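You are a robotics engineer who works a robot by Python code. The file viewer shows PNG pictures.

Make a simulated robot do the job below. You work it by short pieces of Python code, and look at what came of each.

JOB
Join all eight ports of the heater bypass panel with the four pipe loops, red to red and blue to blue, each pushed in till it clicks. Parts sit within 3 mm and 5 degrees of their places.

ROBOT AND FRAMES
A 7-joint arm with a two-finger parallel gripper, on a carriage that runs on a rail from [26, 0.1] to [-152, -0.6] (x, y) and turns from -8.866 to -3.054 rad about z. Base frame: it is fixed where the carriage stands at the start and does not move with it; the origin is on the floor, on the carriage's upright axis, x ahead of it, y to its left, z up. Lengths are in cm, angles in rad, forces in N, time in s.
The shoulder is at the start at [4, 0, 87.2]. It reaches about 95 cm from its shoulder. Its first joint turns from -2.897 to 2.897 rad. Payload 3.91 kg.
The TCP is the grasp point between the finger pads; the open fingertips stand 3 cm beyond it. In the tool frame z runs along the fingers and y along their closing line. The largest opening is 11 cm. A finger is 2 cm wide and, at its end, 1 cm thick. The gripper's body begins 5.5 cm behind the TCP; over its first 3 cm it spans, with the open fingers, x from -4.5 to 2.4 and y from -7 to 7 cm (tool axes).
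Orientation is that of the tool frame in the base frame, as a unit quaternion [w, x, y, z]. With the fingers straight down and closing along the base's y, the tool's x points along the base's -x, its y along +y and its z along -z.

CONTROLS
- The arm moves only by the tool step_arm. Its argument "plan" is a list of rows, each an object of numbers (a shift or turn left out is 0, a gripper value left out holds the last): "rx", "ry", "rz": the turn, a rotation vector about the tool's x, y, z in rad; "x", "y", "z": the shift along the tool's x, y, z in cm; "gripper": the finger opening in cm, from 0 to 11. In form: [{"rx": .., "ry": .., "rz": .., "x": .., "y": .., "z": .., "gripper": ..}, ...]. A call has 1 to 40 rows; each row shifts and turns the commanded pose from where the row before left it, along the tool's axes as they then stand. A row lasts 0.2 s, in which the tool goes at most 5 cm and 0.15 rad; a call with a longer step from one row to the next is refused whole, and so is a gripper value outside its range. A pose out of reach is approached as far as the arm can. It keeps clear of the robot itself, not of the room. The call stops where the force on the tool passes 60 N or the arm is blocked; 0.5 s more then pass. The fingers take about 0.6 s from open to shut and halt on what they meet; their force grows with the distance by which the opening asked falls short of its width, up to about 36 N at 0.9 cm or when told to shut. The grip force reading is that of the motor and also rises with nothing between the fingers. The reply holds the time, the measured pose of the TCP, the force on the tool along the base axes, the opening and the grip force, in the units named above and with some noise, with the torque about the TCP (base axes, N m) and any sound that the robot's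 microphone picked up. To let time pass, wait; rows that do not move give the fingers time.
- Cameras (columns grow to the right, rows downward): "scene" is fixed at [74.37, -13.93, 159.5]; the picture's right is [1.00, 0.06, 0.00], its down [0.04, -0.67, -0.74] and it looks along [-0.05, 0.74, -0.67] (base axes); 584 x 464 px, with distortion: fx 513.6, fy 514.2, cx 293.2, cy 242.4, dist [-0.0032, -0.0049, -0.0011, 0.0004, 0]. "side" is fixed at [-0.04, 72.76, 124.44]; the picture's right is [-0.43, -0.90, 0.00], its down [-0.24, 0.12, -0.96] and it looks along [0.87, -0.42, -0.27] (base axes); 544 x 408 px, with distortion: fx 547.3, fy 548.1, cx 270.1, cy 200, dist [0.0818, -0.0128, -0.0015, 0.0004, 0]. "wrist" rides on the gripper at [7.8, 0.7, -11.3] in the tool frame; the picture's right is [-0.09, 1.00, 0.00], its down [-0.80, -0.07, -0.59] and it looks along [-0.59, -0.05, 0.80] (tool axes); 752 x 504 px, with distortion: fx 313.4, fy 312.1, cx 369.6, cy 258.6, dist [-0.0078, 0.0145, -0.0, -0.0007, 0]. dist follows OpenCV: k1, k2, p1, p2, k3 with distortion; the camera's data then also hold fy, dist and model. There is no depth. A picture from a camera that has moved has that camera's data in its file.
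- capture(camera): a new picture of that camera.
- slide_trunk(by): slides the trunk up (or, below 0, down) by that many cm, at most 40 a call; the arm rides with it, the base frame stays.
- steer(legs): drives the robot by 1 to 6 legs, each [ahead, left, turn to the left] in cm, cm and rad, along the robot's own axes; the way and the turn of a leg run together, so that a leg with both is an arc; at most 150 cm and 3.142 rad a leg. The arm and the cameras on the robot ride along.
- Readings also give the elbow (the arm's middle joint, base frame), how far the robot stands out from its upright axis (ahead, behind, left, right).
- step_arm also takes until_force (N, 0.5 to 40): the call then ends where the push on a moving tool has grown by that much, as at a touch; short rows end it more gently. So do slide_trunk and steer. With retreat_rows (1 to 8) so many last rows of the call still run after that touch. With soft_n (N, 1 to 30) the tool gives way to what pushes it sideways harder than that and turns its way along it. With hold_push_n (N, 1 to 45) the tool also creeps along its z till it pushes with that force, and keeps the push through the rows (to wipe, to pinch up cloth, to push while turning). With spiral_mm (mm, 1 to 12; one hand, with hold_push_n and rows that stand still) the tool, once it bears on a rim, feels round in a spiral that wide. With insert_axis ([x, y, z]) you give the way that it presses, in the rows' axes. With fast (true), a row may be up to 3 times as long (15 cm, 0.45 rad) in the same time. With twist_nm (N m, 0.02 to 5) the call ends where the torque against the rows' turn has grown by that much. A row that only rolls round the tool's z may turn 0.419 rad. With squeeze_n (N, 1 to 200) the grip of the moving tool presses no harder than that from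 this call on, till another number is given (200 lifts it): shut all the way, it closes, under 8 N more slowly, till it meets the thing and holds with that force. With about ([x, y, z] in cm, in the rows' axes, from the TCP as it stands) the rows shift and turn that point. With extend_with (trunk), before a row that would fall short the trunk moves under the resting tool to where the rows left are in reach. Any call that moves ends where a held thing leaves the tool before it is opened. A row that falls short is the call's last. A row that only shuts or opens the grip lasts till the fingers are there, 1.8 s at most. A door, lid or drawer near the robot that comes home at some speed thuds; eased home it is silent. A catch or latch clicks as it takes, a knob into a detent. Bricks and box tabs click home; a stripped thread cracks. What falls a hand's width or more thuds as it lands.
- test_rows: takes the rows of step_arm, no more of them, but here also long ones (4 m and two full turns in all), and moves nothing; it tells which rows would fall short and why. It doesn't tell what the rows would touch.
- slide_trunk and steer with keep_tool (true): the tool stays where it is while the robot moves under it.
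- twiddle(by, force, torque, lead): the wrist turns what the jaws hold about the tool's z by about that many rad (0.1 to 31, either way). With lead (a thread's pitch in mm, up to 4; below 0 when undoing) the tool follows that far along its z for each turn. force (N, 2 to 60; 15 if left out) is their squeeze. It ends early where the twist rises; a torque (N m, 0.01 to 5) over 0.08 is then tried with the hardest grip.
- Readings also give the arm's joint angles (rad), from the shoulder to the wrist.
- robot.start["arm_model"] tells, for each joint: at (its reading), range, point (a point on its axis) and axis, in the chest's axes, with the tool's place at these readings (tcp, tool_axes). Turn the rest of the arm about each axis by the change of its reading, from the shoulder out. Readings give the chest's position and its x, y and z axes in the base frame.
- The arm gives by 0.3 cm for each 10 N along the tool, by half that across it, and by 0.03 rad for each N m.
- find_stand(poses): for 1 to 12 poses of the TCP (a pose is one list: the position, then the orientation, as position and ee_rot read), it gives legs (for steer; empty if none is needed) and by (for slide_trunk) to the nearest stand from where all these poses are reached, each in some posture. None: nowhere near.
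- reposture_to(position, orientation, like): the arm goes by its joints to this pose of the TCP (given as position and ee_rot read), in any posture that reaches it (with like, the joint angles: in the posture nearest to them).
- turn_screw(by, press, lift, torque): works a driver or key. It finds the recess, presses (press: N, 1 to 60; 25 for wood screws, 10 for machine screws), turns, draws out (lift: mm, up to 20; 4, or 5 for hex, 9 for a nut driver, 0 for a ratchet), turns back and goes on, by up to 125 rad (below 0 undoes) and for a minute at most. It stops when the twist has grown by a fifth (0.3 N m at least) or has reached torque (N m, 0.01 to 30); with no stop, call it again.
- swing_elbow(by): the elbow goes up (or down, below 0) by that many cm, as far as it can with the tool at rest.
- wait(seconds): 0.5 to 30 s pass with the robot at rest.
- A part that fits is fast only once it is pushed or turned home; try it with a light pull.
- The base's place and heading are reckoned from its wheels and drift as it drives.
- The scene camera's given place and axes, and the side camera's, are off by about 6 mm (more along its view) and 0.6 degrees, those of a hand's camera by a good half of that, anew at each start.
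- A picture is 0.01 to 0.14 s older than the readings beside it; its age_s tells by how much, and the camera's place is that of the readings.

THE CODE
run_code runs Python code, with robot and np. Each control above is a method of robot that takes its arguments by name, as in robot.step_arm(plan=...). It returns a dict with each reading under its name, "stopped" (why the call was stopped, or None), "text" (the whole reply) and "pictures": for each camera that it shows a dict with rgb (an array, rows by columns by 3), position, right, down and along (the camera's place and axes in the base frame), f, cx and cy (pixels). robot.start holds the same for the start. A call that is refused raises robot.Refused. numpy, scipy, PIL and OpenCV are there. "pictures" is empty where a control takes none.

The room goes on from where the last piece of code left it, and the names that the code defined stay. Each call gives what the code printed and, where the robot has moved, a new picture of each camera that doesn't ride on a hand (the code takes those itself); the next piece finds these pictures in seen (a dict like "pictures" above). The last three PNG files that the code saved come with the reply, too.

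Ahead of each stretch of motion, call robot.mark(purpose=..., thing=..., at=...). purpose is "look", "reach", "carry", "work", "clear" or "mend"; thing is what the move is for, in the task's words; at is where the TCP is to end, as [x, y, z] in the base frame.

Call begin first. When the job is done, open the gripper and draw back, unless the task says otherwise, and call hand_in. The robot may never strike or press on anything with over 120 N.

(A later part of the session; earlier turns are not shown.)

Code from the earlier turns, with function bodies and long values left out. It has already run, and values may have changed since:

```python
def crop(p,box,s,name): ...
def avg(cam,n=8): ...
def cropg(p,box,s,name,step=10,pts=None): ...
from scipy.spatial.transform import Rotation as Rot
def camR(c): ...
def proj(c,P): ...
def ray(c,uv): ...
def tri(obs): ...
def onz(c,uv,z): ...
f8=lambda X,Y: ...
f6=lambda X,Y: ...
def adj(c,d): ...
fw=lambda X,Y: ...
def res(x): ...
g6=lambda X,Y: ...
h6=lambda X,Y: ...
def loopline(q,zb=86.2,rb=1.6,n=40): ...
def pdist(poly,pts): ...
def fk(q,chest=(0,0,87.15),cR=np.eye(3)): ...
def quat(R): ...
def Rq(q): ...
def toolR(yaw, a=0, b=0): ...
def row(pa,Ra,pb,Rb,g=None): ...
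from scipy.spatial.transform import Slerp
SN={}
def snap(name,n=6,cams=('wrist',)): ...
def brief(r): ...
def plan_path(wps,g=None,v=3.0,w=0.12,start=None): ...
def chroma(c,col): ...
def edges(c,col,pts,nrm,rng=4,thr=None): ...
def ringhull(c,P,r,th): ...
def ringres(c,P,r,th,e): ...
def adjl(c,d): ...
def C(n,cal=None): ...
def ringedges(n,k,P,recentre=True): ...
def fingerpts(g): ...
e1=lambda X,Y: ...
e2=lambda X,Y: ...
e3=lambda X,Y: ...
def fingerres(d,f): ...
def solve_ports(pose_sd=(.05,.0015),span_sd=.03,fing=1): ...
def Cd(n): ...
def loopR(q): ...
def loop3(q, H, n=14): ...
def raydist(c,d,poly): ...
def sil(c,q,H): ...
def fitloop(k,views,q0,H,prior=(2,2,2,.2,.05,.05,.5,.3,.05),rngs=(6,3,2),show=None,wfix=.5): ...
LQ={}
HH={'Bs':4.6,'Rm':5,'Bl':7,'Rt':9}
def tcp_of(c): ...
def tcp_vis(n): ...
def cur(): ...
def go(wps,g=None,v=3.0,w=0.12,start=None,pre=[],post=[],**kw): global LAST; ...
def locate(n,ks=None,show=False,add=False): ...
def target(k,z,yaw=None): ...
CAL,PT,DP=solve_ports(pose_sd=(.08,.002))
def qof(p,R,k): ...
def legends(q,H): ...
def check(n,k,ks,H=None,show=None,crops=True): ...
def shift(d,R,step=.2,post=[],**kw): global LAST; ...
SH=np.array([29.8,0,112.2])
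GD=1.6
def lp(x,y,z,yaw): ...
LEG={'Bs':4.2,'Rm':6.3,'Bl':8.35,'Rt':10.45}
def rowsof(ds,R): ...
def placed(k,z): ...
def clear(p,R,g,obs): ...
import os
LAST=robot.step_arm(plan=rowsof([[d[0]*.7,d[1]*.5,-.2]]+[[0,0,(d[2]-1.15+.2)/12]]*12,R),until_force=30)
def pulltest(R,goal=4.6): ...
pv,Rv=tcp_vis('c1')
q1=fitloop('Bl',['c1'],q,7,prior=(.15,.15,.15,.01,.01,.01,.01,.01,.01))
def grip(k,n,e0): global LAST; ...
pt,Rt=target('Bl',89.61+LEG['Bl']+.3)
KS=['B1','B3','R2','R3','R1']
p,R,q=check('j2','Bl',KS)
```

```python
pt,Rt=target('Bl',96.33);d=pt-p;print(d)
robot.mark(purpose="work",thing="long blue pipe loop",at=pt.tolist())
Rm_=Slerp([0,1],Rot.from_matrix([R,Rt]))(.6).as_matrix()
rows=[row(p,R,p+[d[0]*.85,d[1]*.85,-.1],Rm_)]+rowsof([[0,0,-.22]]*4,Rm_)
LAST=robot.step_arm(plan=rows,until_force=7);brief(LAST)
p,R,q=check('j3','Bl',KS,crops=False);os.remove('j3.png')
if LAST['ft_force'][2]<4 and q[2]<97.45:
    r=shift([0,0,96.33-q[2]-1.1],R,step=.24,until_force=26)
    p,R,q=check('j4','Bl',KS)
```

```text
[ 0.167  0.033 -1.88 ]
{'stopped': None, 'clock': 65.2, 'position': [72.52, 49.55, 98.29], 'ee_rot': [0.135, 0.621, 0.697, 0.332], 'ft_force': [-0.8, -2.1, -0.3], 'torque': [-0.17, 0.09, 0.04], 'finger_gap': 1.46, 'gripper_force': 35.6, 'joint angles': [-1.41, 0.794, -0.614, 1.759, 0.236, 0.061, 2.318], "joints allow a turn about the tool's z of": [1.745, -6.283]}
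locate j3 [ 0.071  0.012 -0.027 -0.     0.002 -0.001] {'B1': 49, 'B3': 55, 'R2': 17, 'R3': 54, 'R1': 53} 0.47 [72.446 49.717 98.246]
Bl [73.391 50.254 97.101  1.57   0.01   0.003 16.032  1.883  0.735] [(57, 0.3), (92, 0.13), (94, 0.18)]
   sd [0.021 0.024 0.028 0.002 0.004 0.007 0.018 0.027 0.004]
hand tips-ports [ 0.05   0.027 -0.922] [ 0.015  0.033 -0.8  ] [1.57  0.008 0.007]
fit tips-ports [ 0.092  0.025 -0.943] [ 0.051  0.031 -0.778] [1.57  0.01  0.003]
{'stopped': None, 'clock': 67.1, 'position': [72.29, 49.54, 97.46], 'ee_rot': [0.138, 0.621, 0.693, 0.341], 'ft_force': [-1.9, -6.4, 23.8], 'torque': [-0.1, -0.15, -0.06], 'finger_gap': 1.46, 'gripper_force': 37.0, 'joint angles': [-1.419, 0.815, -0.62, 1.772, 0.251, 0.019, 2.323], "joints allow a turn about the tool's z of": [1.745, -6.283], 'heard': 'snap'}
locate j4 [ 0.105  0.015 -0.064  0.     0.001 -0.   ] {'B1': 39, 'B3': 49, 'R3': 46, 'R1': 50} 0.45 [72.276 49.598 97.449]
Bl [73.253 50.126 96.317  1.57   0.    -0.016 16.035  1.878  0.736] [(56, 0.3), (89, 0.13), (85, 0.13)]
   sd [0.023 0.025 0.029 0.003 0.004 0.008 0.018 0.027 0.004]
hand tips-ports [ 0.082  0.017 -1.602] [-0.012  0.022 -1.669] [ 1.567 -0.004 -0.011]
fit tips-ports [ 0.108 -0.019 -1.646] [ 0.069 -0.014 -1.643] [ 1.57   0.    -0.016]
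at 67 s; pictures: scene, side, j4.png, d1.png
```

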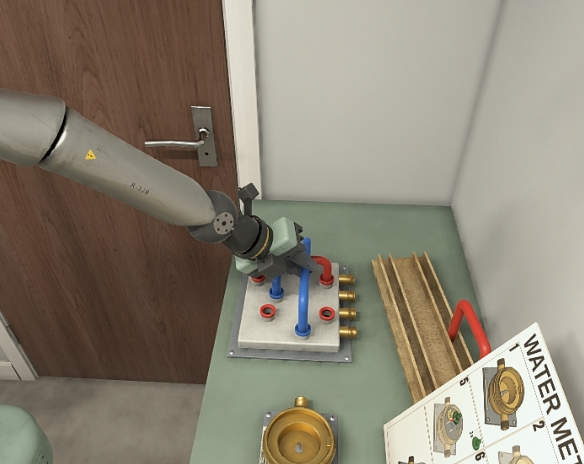

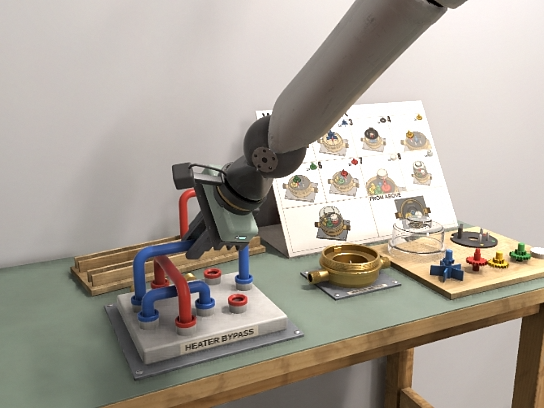

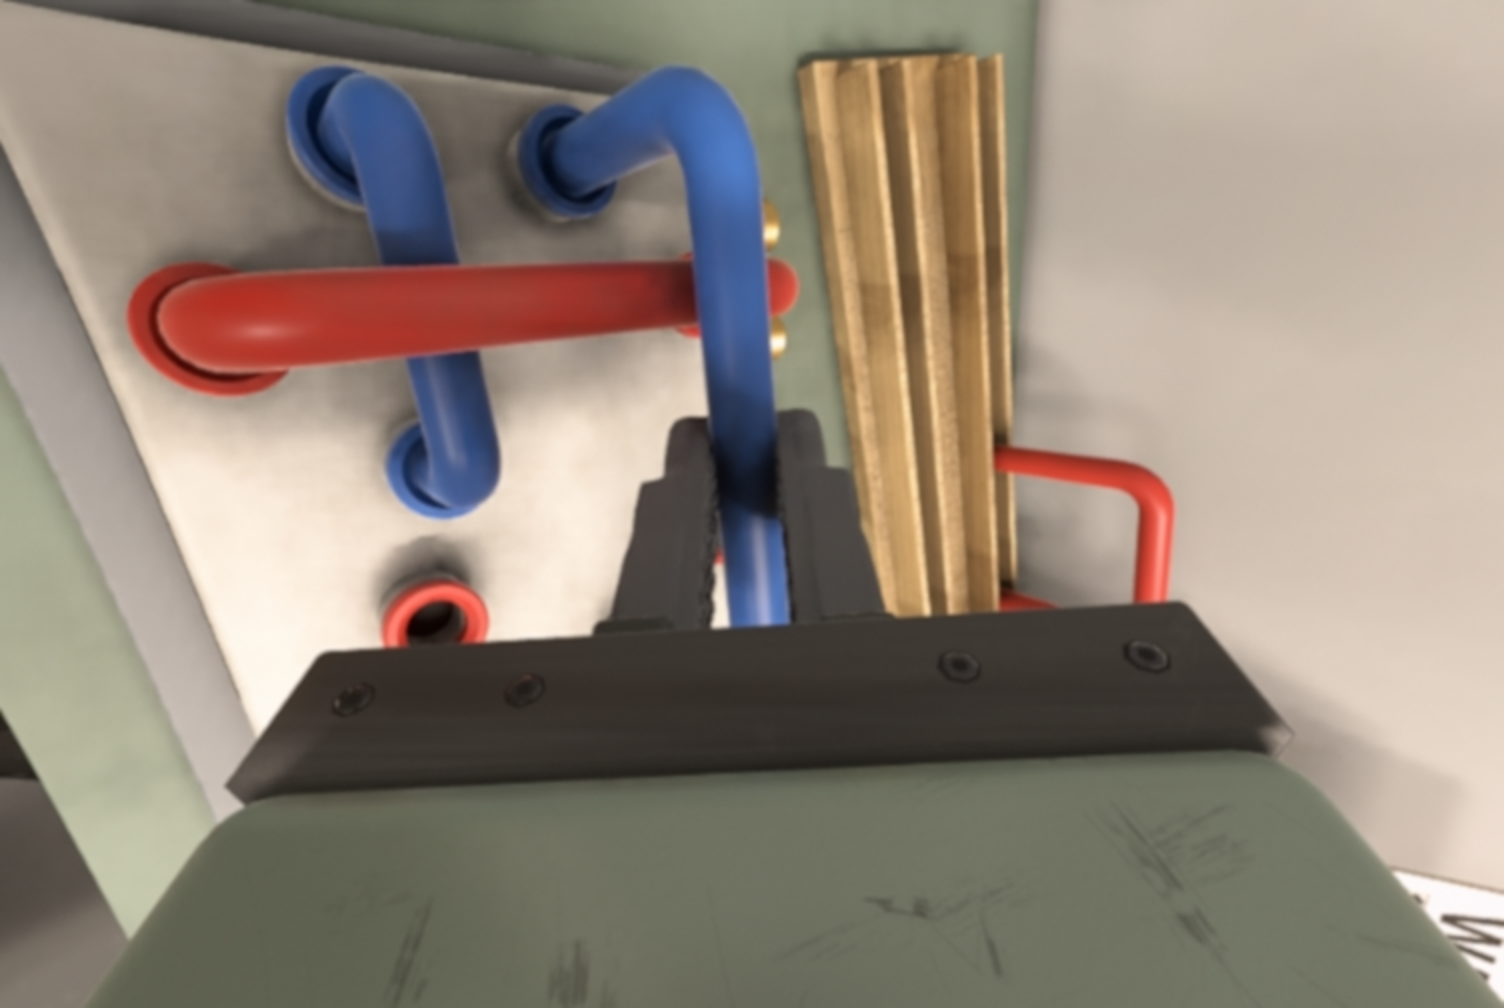

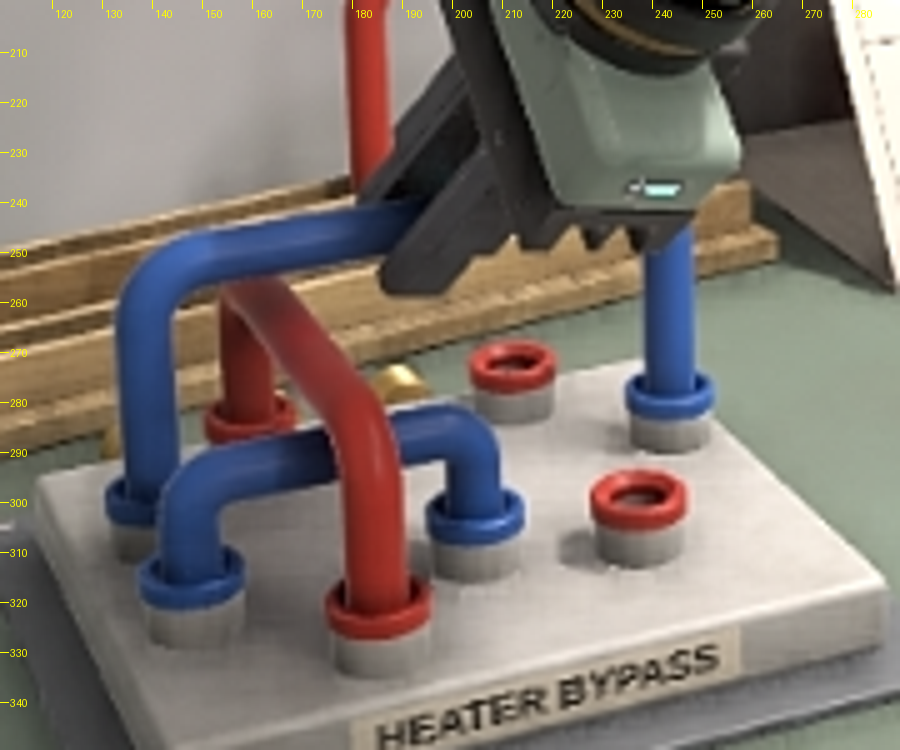

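```python
def pulltest(R,goal=4.0):
    r=shift([0,0,LAST['ft_force'][2]/23],R,step=.35,post=[{},{}])
    for i in range(6):
        fz=r['mean force'][2]
        if r.get('heard') or fz<-goal+.6: break
        r=shift([0,0,np.clip((fz+goal)/26,.06,.15)],R,step=.4,post=[{},{}])
    return r
robot.mark(purpose="work",thing="long blue pipe loop",at=p.tolist())
r=pulltest(R)
p,R,q=check('j5','Bl',KS,crops=False);os.remove('j5.png')
OB={'Bs':loop3(placed('Bs',92.18),3),'Rm':loop3(placed('Rm',94.2),5),'Bl':loop3(placed('Bl',96.32),7,n=40)}
SG={'sign':np.linspace([86.8,27,85.5],[101.6,27,111.5],40)}
LQ['Rt']=fitloop('Rt',['j1','j2','j4','h1','a0','j1_scene','j4_scene','SD'],LQ['Rt'],9)
OFF=1.4
for a_,b_ in [(.3,.15),(.33,.15),(.35,.15),(.3,.2),(.38,.1),(.42,0)]:
    q=LQ['Rt'];Rg=toolR(q[3],a_,b_);pg=q[:3]+OFF*loopR(q)[:,0]-GD*Rg[:,2]
    qq=placed('Rt',98.42);R2=toolR(qq[3],a_,b_);p2=qq[:3]+OFF*loopR(qq)[:,0]-GD*R2[:,2]
    print(a_,b_,np.linalg.norm(pg-20.5*Rg[:,2]-SH).round(2),np.linalg.norm(pg+[0,0,3.3]-20.5*Rg[:,2]-SH).round(2),clear(pg,Rg,3.6,SG),clear(p2,R2,2.8,OB))
```

```text
{'stopped': None, 'clock': 68.2, 'position': [72.31, 49.55, 97.47], 'ee_rot': [0.137, 0.622, 0.694, 0.336], 'ft_force': [-2.9, -5.9, 2.1], 'mean force': [-2.8, -5.52, 1.32], 'torque': [-0.02, -0.2, -0.03], 'finger_gap': 1.46, 'gripper_force': 36.2, 'joint angles': [-1.415, 0.81, -0.616, 1.772, 0.253, 0.03, 2.318], "joints allow a turn about the tool's z of": [1.745, -6.283]}
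{'stopped': None, 'clock': 68.9, 'position': [72.31, 49.55, 97.47], 'ee_rot': [0.137, 0.622, 0.694, 0.336], 'ft_force': [-3.4, -4.8, -2.3], 'mean force': [-3.02, -5.05, -2.33], 'torque': [0.01, -0.15, -0.05], 'finger_gap': 1.46, 'gripper_force': 36.0, 'joint angles': [-1.415, 0.808, -0.614, 1.77, 0.253, 0.035, 2.316], "joints allow a turn about the tool's z of": [1.745, -6.283]}
{'stopped': None, 'clock': 69.6, 'position': [72.32, 49.55, 97.47], 'ee_rot': [0.135, 0.622, 0.695, 0.334], 'ft_force': [-4.4, -4.1, -3.6], 'mean force': [-4.39, -2.97, -3.96], 'torque': [0.01, -0.09, -0.05], 'finger_gap': 1.46, 'gripper_force': 36.4, 'joint angles': [-1.412, 0.806, -0.613, 1.77, 0.251, 0.037, 2.314], "joints allow a turn about the tool's z of": [1.745, -6.283]}
locate j5 [ 0.011  0.014 -0.097  0.001 -0.    -0.   ] {'B1': 40, 'B3': 51, 'R3': 48, 'R1': 51} 0.45 [72.315 49.609 97.463]
Bl [73.27  50.134 96.321  1.569  0.002 -0.011 16.034  1.882  0.735] [(55, 0.33), (90, 0.13), (87, 0.13)]
   sd [0.022 0.025 0.029 0.003 0.004 0.008 0.018 0.027 0.005]
hand tips-ports [ 0.002 -0.028 -1.65 ] [-0.088 -0.022 -1.623] [1.567 0.002 0.001]
fit tips-ports [ 0.093 -0.026 -1.657] [ 0.042 -0.02  -1.625] [ 1.569  0.002 -0.011]
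Rt [100.072  38.576  96.798   1.733   0.002  -0.002  10.496   1.877   0.699] [(110, 0.25), (98, 0.19), (92, 0.17), (70, 0.35), (35, 0.22), (97, 0.11), (97, 0.11), (137, 0.06)]
   sd [0.022 0.02  0.011 0.003 0.003 0.004 0.027 0.042 0.004]
0.3 0.15 73.65 73.96 {'sign': ('wr', 4.56)} {'Bs': ('f+', 5.82), 'Rm': ('f+', 5.96), 'Bl': ('f-', 0.98)}
0.33 0.15 73.05 73.36 {'sign': ('wr', 4.58)} {'Bs': ('f+', 5.89), 'Rm': ('f+', 5.98), 'Bl': ('f-', 0.97)}
0.35 0.15 72.65 72.96 {'sign': ('wr', 4.59)} {'Bs': ('f+', 5.93), 'Rm': ('f+', 6.0), 'Bl': ('f-', 0.96)}
0.3 0.2 73.33 73.64 {'sign': ('wr', 3.75)} {'Bs': ('f+', 5.87), 'Rm': ('f+', 5.93), 'Bl': ('f-', 1.03)}
0.38 0.1 72.41 72.71 {'sign': ('wr', 5.34)} {'Bs': ('f+', 5.96), 'Rm': ('f+', 6.07), 'Bl': ('f-', 0.91)}
0.42 0 72.42 72.72 {'sign': ('wr', 6.76)} {'Bs': ('f+', 5.98), 'Rm': ('f+', 6.19), 'Bl': ('f-', 0.79)}
at 70 s; pictures: scene, side
```

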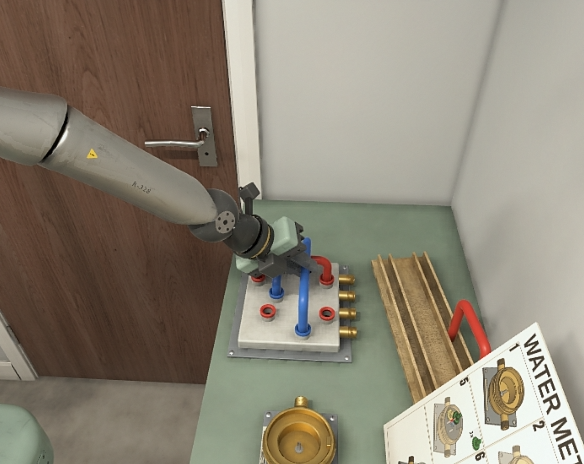

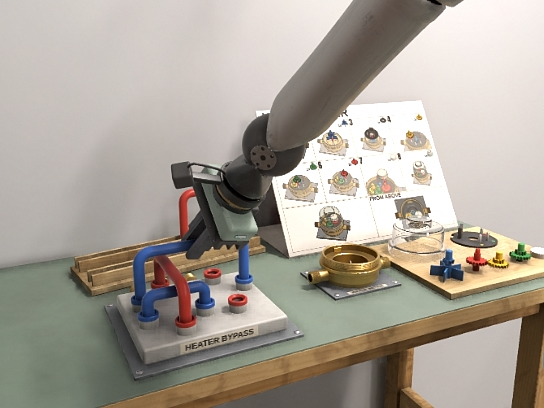

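```python
q=LQ['Rt'];Rg=toolR(q[3],0.42,0.05);pg=q[:3]+OFF*loopR(q)[:,0]-GD*Rg[:,2];print(pg,np.linalg.norm(pg-20.5*Rg[:,2]-SH))
print('wall',onz(Cd('c1'),(395,30),85.15),onz(Cd('j4'),(516,40),85.15))
pa=pg-3.2*Rg[:,2]; pr=p-3.0*R[:,2]+[0,0,.5]
wp=[([72,47.6,103.0],toolR(1.6,.62,.24)),([85,43,103.8],toolR(1.68,.5,.12)),(pa,Rg)]
def sweep(rows,p,R,g,obs):
    best={}
    for r_ in rows:
        p=p+R@np.array([r_.get(a,0) for a in 'xyz']);R=R@Rot.from_rotvec([r_.get('r'+a,0) for a in 'xyz']).as_matrix()
        for k,(n,d) in clear(p,R,g,obs).items():
            if d<best.get(k,(0,99))[1]: best[k]=(n,d,p.round(1))
    return best
rows=plan_path([(pr,R)]+wp,v=2,start=(p,R));print(sweep(rows,p,R,3.2,{**OB,**SG,'Rt':loop3(q,9)}))
print(robot.test_rows(plan=plan_path([(pr,R)]+wp+[(pg,Rg),(pg+[0,0,4],Rg),(pg+[-4,0,10],Rg)]))['text'])
robot.mark(purpose="clear",thing="long blue pipe loop",at=pr.tolist())
go([(pr,R)],v=1.8,start=(p,R),pre=rowsof([[-.08,-.06,-.15]],R)+[{'gripper':3.2}])
robot.mark(purpose="reach",thing="tall red pipe loop",at=pg.tolist())
go(wp,g=3.6,v=2.5,w=.1)
snap('e1');p,R=cur()
DP['e1']=np.zeros(6);pv,Rv=tcp_vis('e1')
q1=fitloop('Rt',['e1'],q,9,prior=(.15,.15,.15,.01,.01,.01,.01,.01,.03));print(R.T@(q[:3]-p),Rv.T@(q1[:3]-pv),Rv.T@loopR(q1))
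```

```text
[99.216 39.774 98.255] 72.01026910300347
wall [106.553  68.99   85.15 ] [106.059  65.025  85.15 ]
{'Bs': ('f-', 3.08, array([71.3, 49.3, 98.4])), 'Rm': ('f-', 2.48, array([71.3, 49.3, 98.4])), 'Bl': ('f+', 0.62, array([71.3, 49.3, 98.4])), 'sign': ('wr', 6.6, array([ 98. ,  39.4, 101.2])), 'Rt': ('f+', 1.62, array([ 98. ,  39.4, 101.2]))}
every row is in reach
{'stopped': None, 'clock': 71.2, 'position': [70.47, 48.89, 100.24], 'ee_rot': [0.135, 0.619, 0.696, 0.336], 'ft_force': [-0.5, -0.3, 0.0], 'torque': [0.01, 0.0, -0.02], 'finger_gap': 3.14, 'gripper_force': 0.0, 'joint angles': [-1.487, 0.737, -0.668, 1.831, 0.255, 0.059, 2.306], "joints allow a turn about the tool's z of": [1.745, -6.283]}
  err [-0.154  0.247  0.033] [ 0.001 -0.     0.007]
{'stopped': None, 'clock': 74.6, 'position': [98.01, 38.99, 101.21], 'ee_rot': [0.116, 0.631, 0.747, 0.174], 'ft_force': [0.2, 0.7, -0.3], 'torque': [-0.01, -0.03, 0.01], 'finger_gap': 3.58, 'gripper_force': 0.0, 'joint angles': [-0.693, 1.084, -0.38, 0.829, 0.283, 0.86, 1.84], "joints allow a turn about the tool's z of": [1.396, -5.236]}
  err [ 0.059 -0.325 -0.068] [ 0.     0.002 -0.004]
Rt [100.078  38.716  96.658   1.728   0.005  -0.002  10.496   1.876   0.761] [(100, 0.19)]
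   sd [0.023 0.025 0.051 0.002 0.005 0.005 0.01  0.01  0.006]
[-1.059  0.036  4.681] [-1.013  0.032  4.719] [[ 0.998  0.021  0.051]
 [-0.001 -0.915  0.404]
 [ 0.055 -0.403 -0.913]]
at 75 s; pictures: scene, side, e1.png
```

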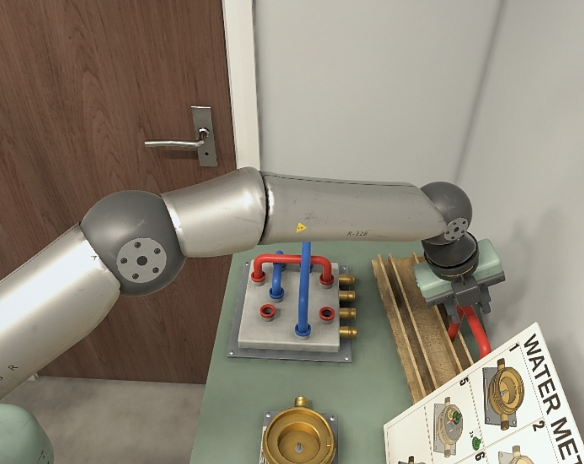

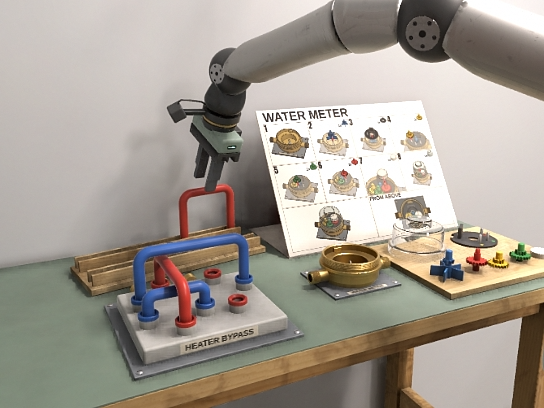

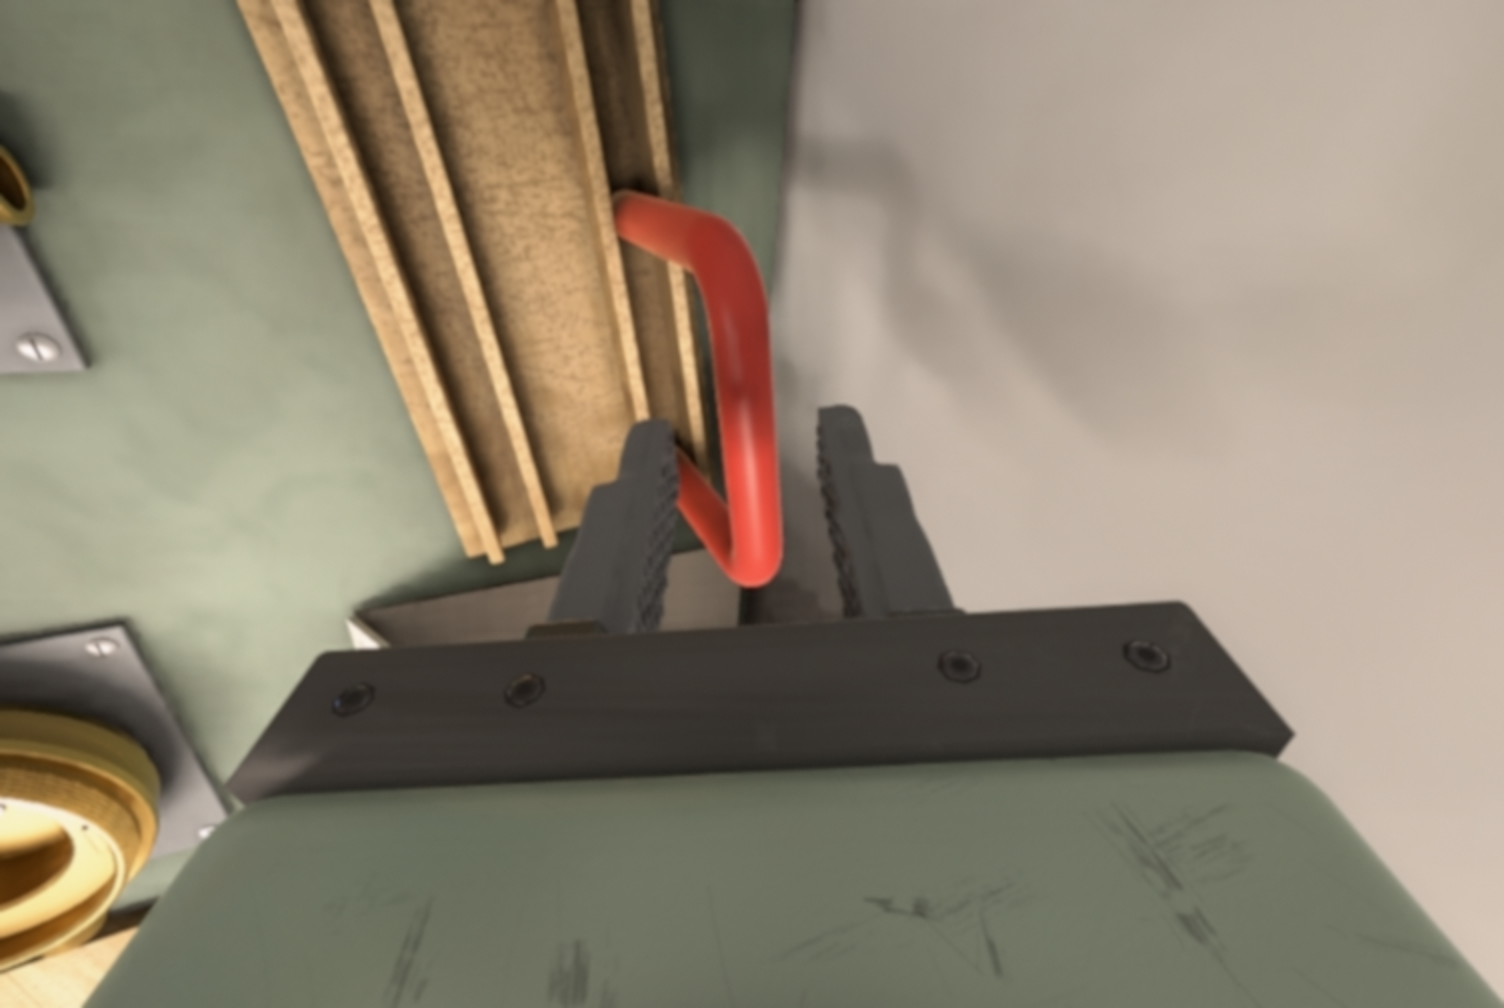

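```python
LQ['Rt'][8]=.745
e0=Rv.T@(q1[:3]+1.3*loopR(q1)[:,0]-pv)
p,R,q,HP,HR=grip('Rt','g4',e0)
```

```text
{'stopped': None, 'clock': 75.7, 'position': [99.27, 39.78, 98.19], 'ee_rot': [0.116, 0.631, 0.747, 0.174], 'ft_force': [0.6, 0.5, 0.2], 'torque': [0.03, -0.01, -0.01], 'finger_gap': 3.58, 'gripper_force': 0.0, 'joint angles': [-0.668, 1.185, -0.375, 0.705, 0.286, 0.88, 1.859], "joints allow a turn about the tool's z of": [1.222, -5.236]}
Rt [100.059  38.637  96.738   1.727   0.005   0.002  10.496   1.876   0.755] [(58, 0.19)]
   sd [0.032 0.029 0.078 0.003 0.006 0.006 0.01  0.01  0.006]
[-1.28  -0.105  1.38 ]
{'stopped': None, 'clock': 76.4, 'position': [99.39, 39.74, 98.17], 'ee_rot': [0.116, 0.631, 0.747, 0.174], 'ft_force': [0.9, -0.3, 0.3], 'torque': [0.03, 0.01, -0.02], 'finger_gap': 1.39, 'gripper_force': 35.7, 'joint angles': [-0.67, 1.18, -0.375, 0.716, 0.286, 0.874, 1.855], "joints allow a turn about the tool's z of": [1.222, -5.236]}
Rt [100.103  38.666  96.787   1.725   0.004   0.005  10.498   1.877   0.732] [(104, 0.09), (58, 0.09)]
   sd [0.05  0.062 0.047 0.009 0.011 0.012 0.019 0.03  0.009]
Rt [100.047  38.703  96.89    1.726   0.005   0.008  10.499   1.871   0.755] [(49, 0.16)]
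   sd [0.035 0.027 0.08  0.002 0.004 0.006 0.02  0.029 0.006]
[-1.217 -0.003  1.414] [[ 0.999  0.021  0.05 ]
 [-0.001 -0.91   0.414]
 [ 0.055 -0.413 -0.909]]
at 76 s; pictures: scene, side, g4.png
```

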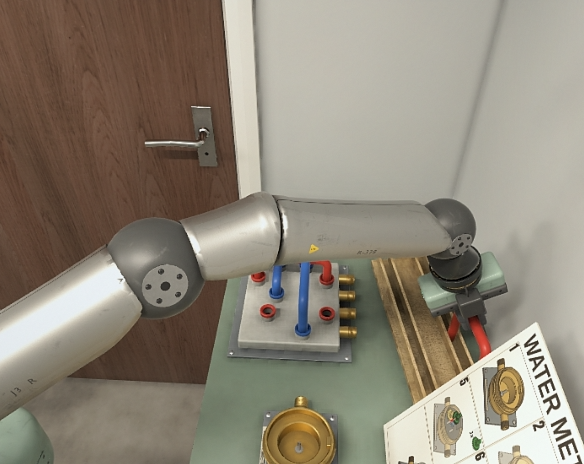

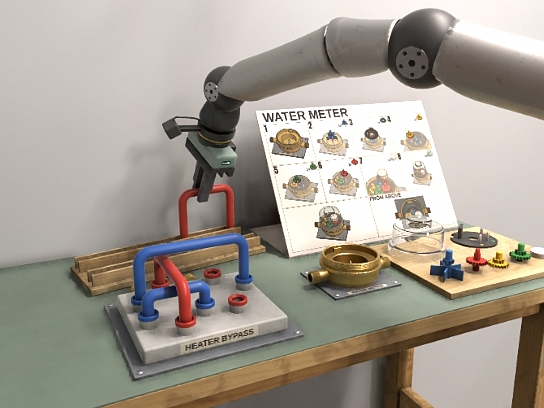

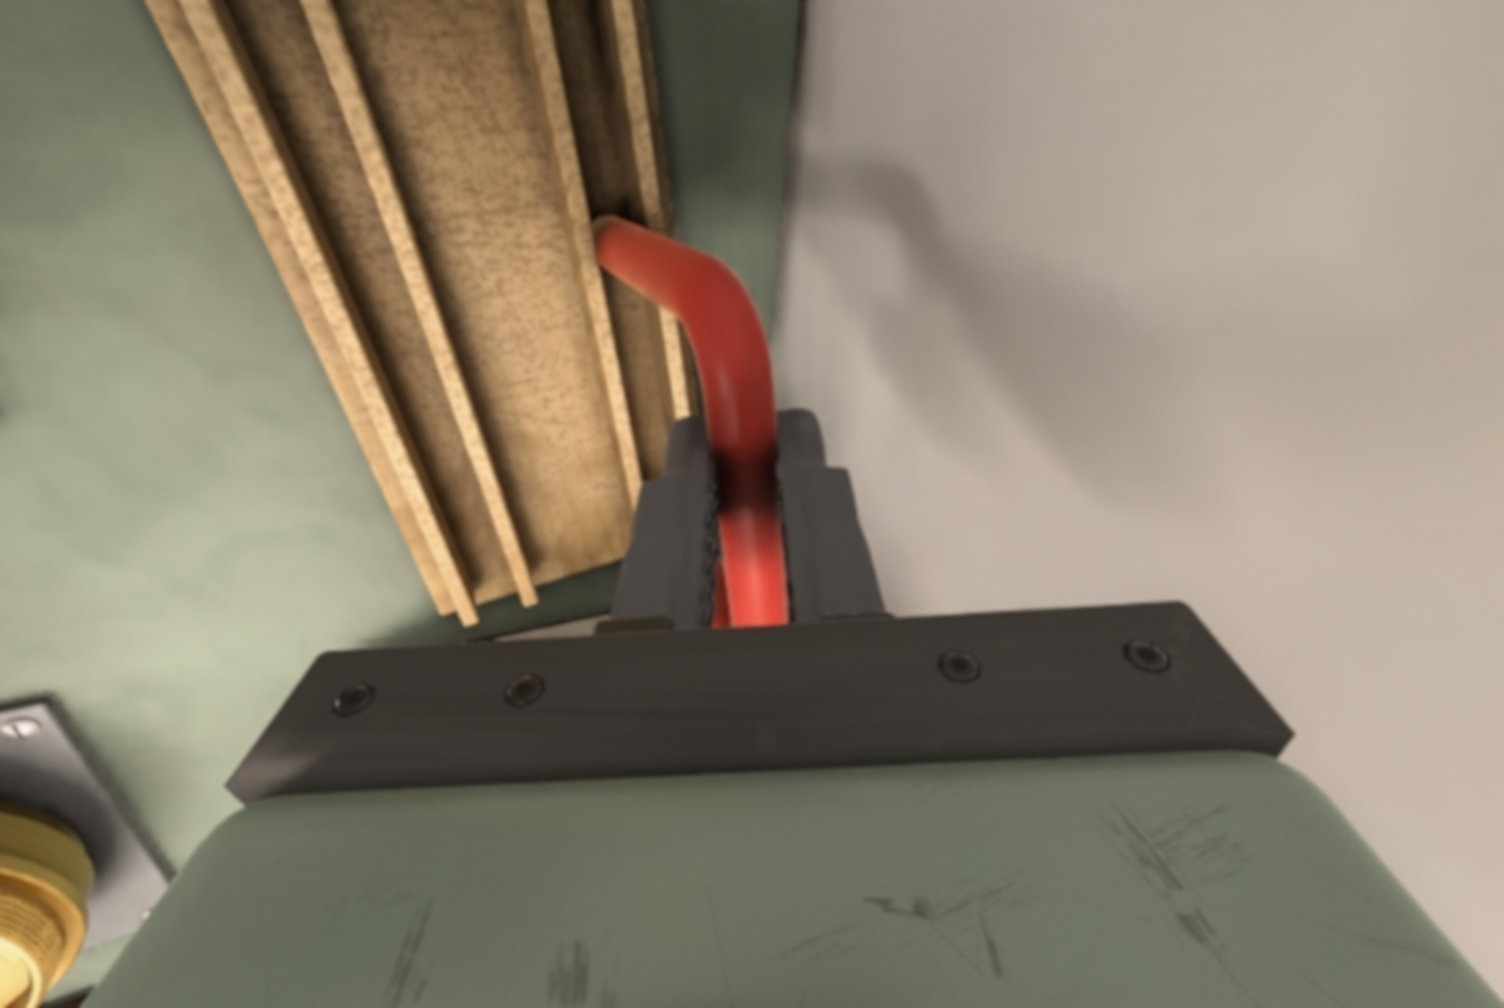

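```python
p,R=cur()
pt,Rt=target('Rt',89.61+LEG['Rt']+1.5)
wp=[(p+[0,0,3.3],R),lp(96,40.5,105,1.9),lp(85,44.5,108.8,2.6),lp(75.5,45.8,108.8,3.08),target('Rt',106),(pt,Rt)]
rows=plan_path(wp,v=2.3,w=.11,start=(p,R));print(len(rows),sweep(rows,p,R,1.5,{**OB,**SG}))
pp,RR=p,R;m=99
for r_ in plan_path(wp,v=.5,w=.11/4.6,start=(p,R)):
    pp=pp+RR@np.array([r_[a] for a in 'xyz']);RR=RR@Rot.from_rotvec([r_['r'+a] for a in 'xyz']).as_matrix()
    Lp=loop3(qof(pp,RR,'Rt'),10.45);m=min(m,min(np.linalg.norm(Lp[:,None]-P,axis=2).min() for P in OB.values()))
print('least centre-line distance',m);assert m>1.9
robot.mark(purpose="carry",thing="tall red pipe loop",at=pt.tolist())
go(wp,v=2.3,w=.11,start=(p,R))
KS=['B1','B3','B4','R1','B2','R2']
p,R,q=check('k1','Rt',KS,show=0)
cropg(SN['k1_side'],(150,190,290,330),7,'d1.png',10,proj(C('k1_side'),legends(q,LEG['Rt'])))
```

```text
23 {'Bs': ('f+', 8.75, array([ 71. ,  45.2, 102.9])), 'Rm': ('f+', 8.38, array([ 71. ,  45.2, 102.9])), 'Bl': ('f-', 2.66, array([ 71. ,  45.2, 102.9])), 'sign': ('wr', 6.17, array([99.3, 39.7, 99.7]))}
least centre-line distance 2.0334993144820843
{'stopped': None, 'clock': 81.4, 'position': [70.79, 45.15, 102.78], 'ee_rot': [-0.027, -0.008, 0.977, 0.211], 'ft_force': [0.1, 0.2, 0.1], 'torque': [-0.01, 0.01, -0.01], 'finger_gap': 1.39, 'gripper_force': 36.4, 'joint angles': [-0.546, 0.635, 0.237, 1.618, 0.342, 0.688, 0.464], "joints allow a turn about the tool's z of": [2.967, -4.363]}
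  err [-0.225 -0.039 -0.126] [-0.001 -0.     0.004]
locate k1 [ 0.084 -0.015 -0.081  0.001  0.001  0.001] {'B3': 27, 'B4': 57, 'R1': 55} 0.33 [ 70.754  45.302 102.875]
Rt [ 71.89   45.956 101.441  -3.138   0.003  -0.005  10.499   1.868   0.748] [(62, 0.29), (69, 0.11), (72, 0.2)]
   sd [0.023 0.016 0.035 0.002 0.004 0.004 0.018 0.028 0.004]
hand tips-ports [-0.29   0.068  1.468] [-0.275  0.104  1.461] [-3.137 -0.001 -0.001]
fit tips-ports [-0.249  0.164  1.362] [-0.233  0.191  1.395] [-3.138  0.003 -0.005]
at 81 s; pictures: scene, side, k1.png, fit_Rt.png, d1.png
```

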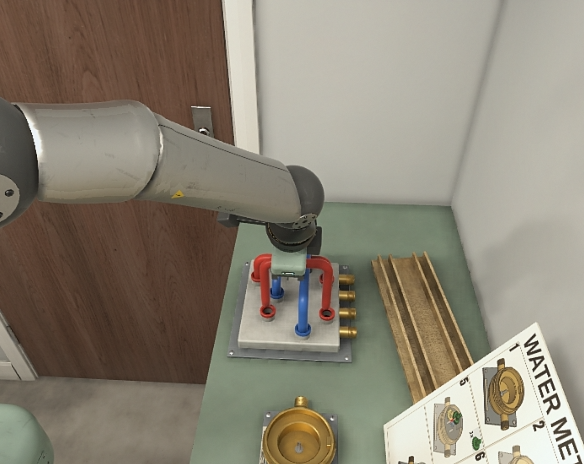

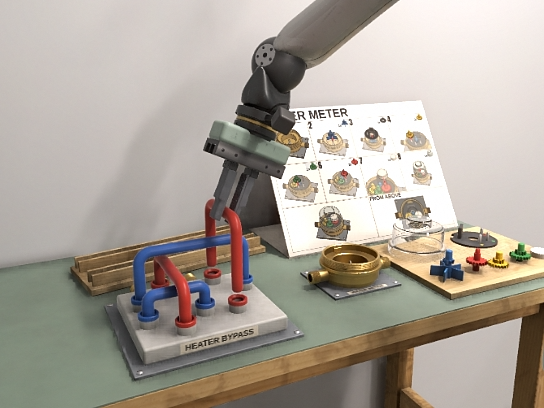

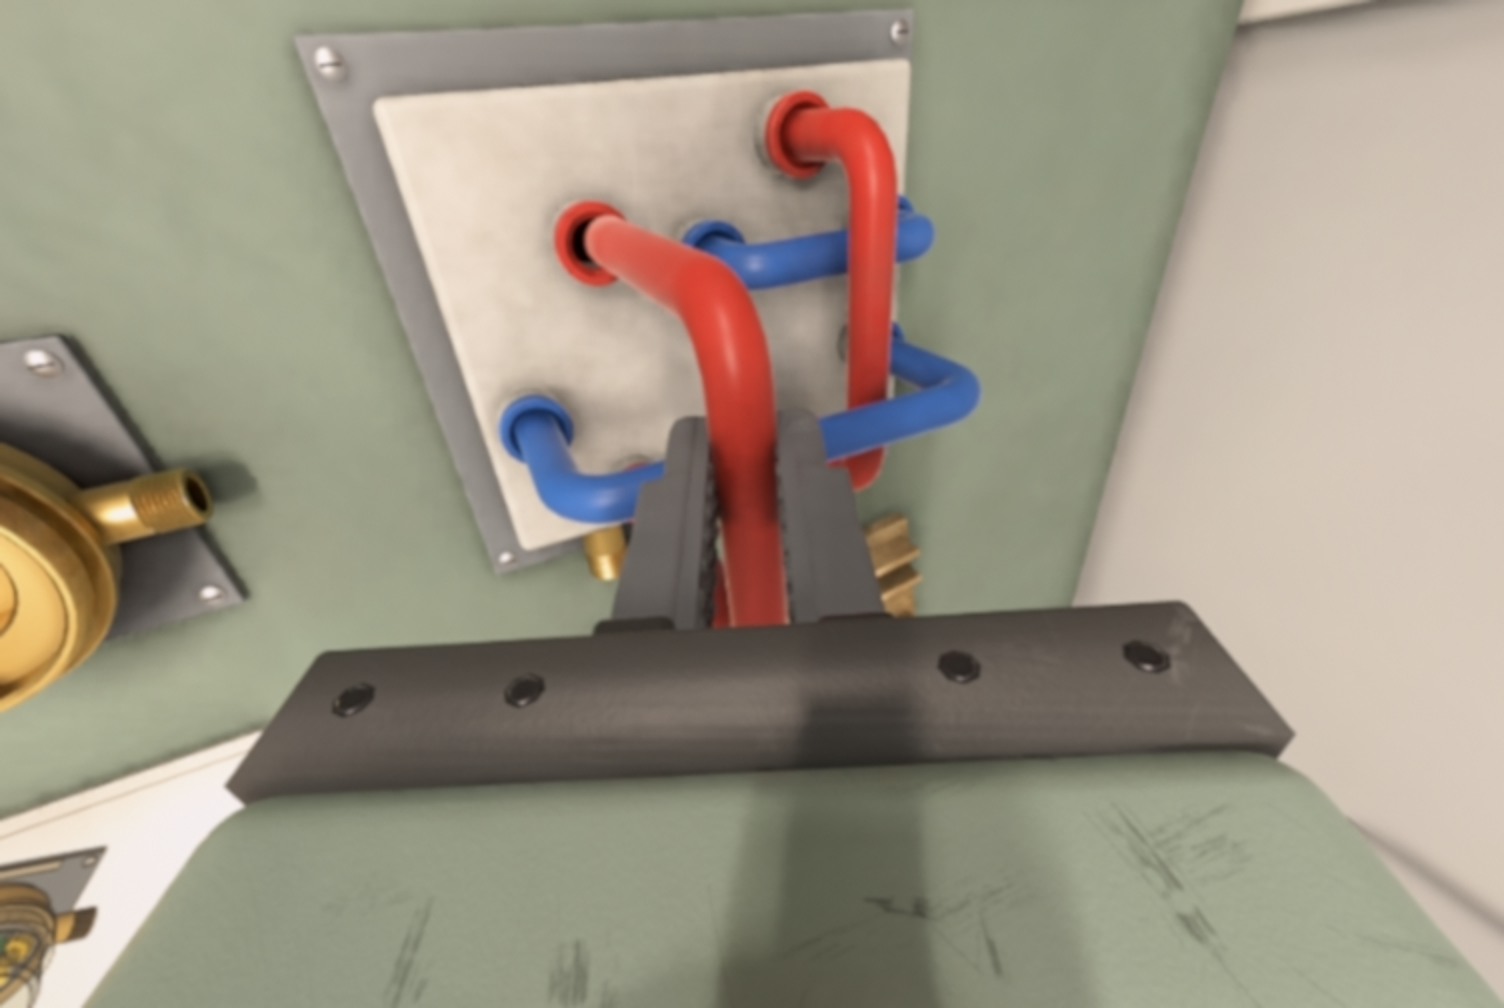

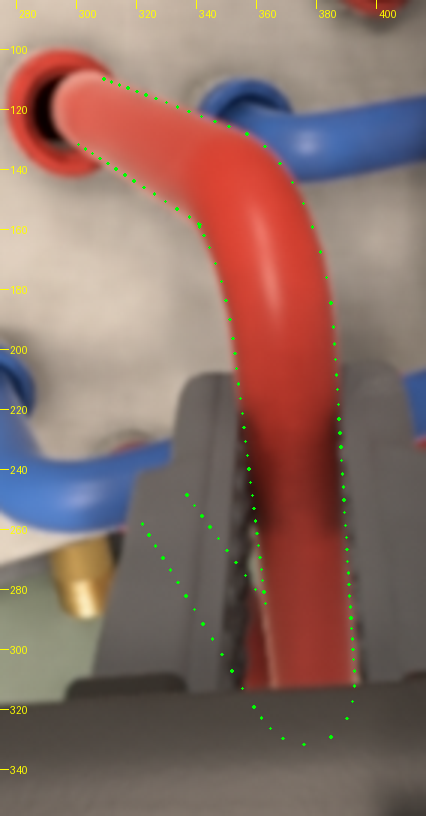

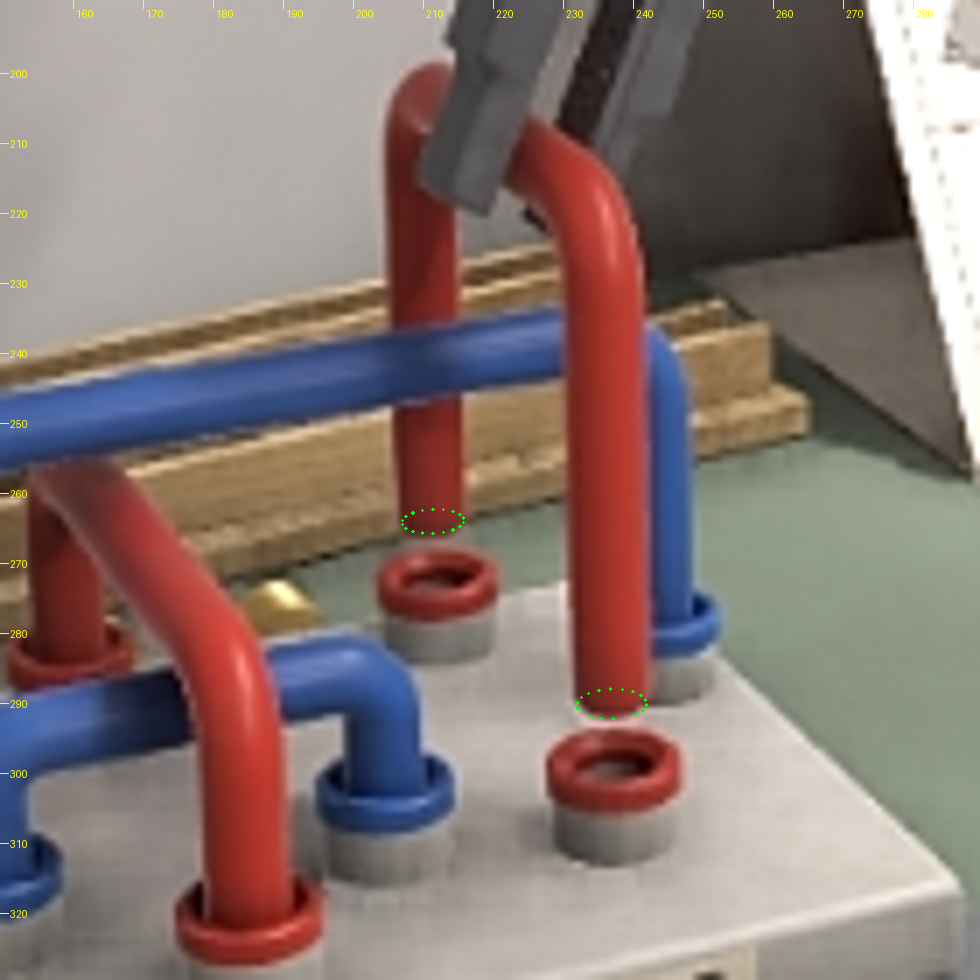

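```python
LEG['Rt']=10.42
HP,HR=R.T@(q[:3]-p),R.T@loopR(q)
pt,Rt=target('Rt',89.61+LEG['Rt']+.28)
pt[:2]=p[:2]+.75*(pt-p)[:2];Rt=Slerp([0,1],Rot.from_matrix([R,Rt]))(.6).as_matrix()
robot.mark(purpose="carry",thing="tall red pipe loop",at=pt.tolist())
go([(pt,Rt)],v=.7,start=(p,R))
p,R,q=check('k2','Rt',KS)
print(clear(*target('Rt',98.4),2.8,OB))
```

```text
{'stopped': None, 'clock': 82.0, 'position': [71.11, 45.09, 101.78], 'ee_rot': [-0.028, -0.007, 0.977, 0.21], 'ft_force': [-0.8, -0.3, -0.4], 'torque': [0.0, 0.04, 0.02], 'finger_gap': 1.39, 'gripper_force': 35.9, 'joint angles': [-0.538, 0.653, 0.241, 1.621, 0.344, 0.67, 0.45], "joints allow a turn about the tool's z of": [2.967, -4.363]}
  err [ 0.099 -0.13   0.026] [ 0.001 -0.001  0.002]
locate k2 [ 0.067  0.068 -0.087 -0.     0.001  0.002] {'B3': 31, 'B4': 57, 'R1': 53} 0.35 [ 71.031  45.111 101.907]
Rt [ 72.165  45.786 100.418  -3.139   0.003  -0.002  10.495   1.871   0.748] [(62, 0.32), (71, 0.09), (65, 0.15)]
   sd [0.024 0.016 0.036 0.002 0.005 0.004 0.018 0.028 0.004]
hand tips-ports [ 0.018 -0.019  0.429] [0.034 0.002 0.452] [-3.139  0.002 -0.006]
fit tips-ports [ 0.029 -0.035  0.368] [ 0.045 -0.016  0.404] [-3.139  0.003 -0.002]
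{'Bs': ('f+', 6.03), 'Rm': ('f+', 6.12), 'Bl': ('f-', 0.69)}
at 82 s; pictures: scene, side, k2.png, d1.png
```

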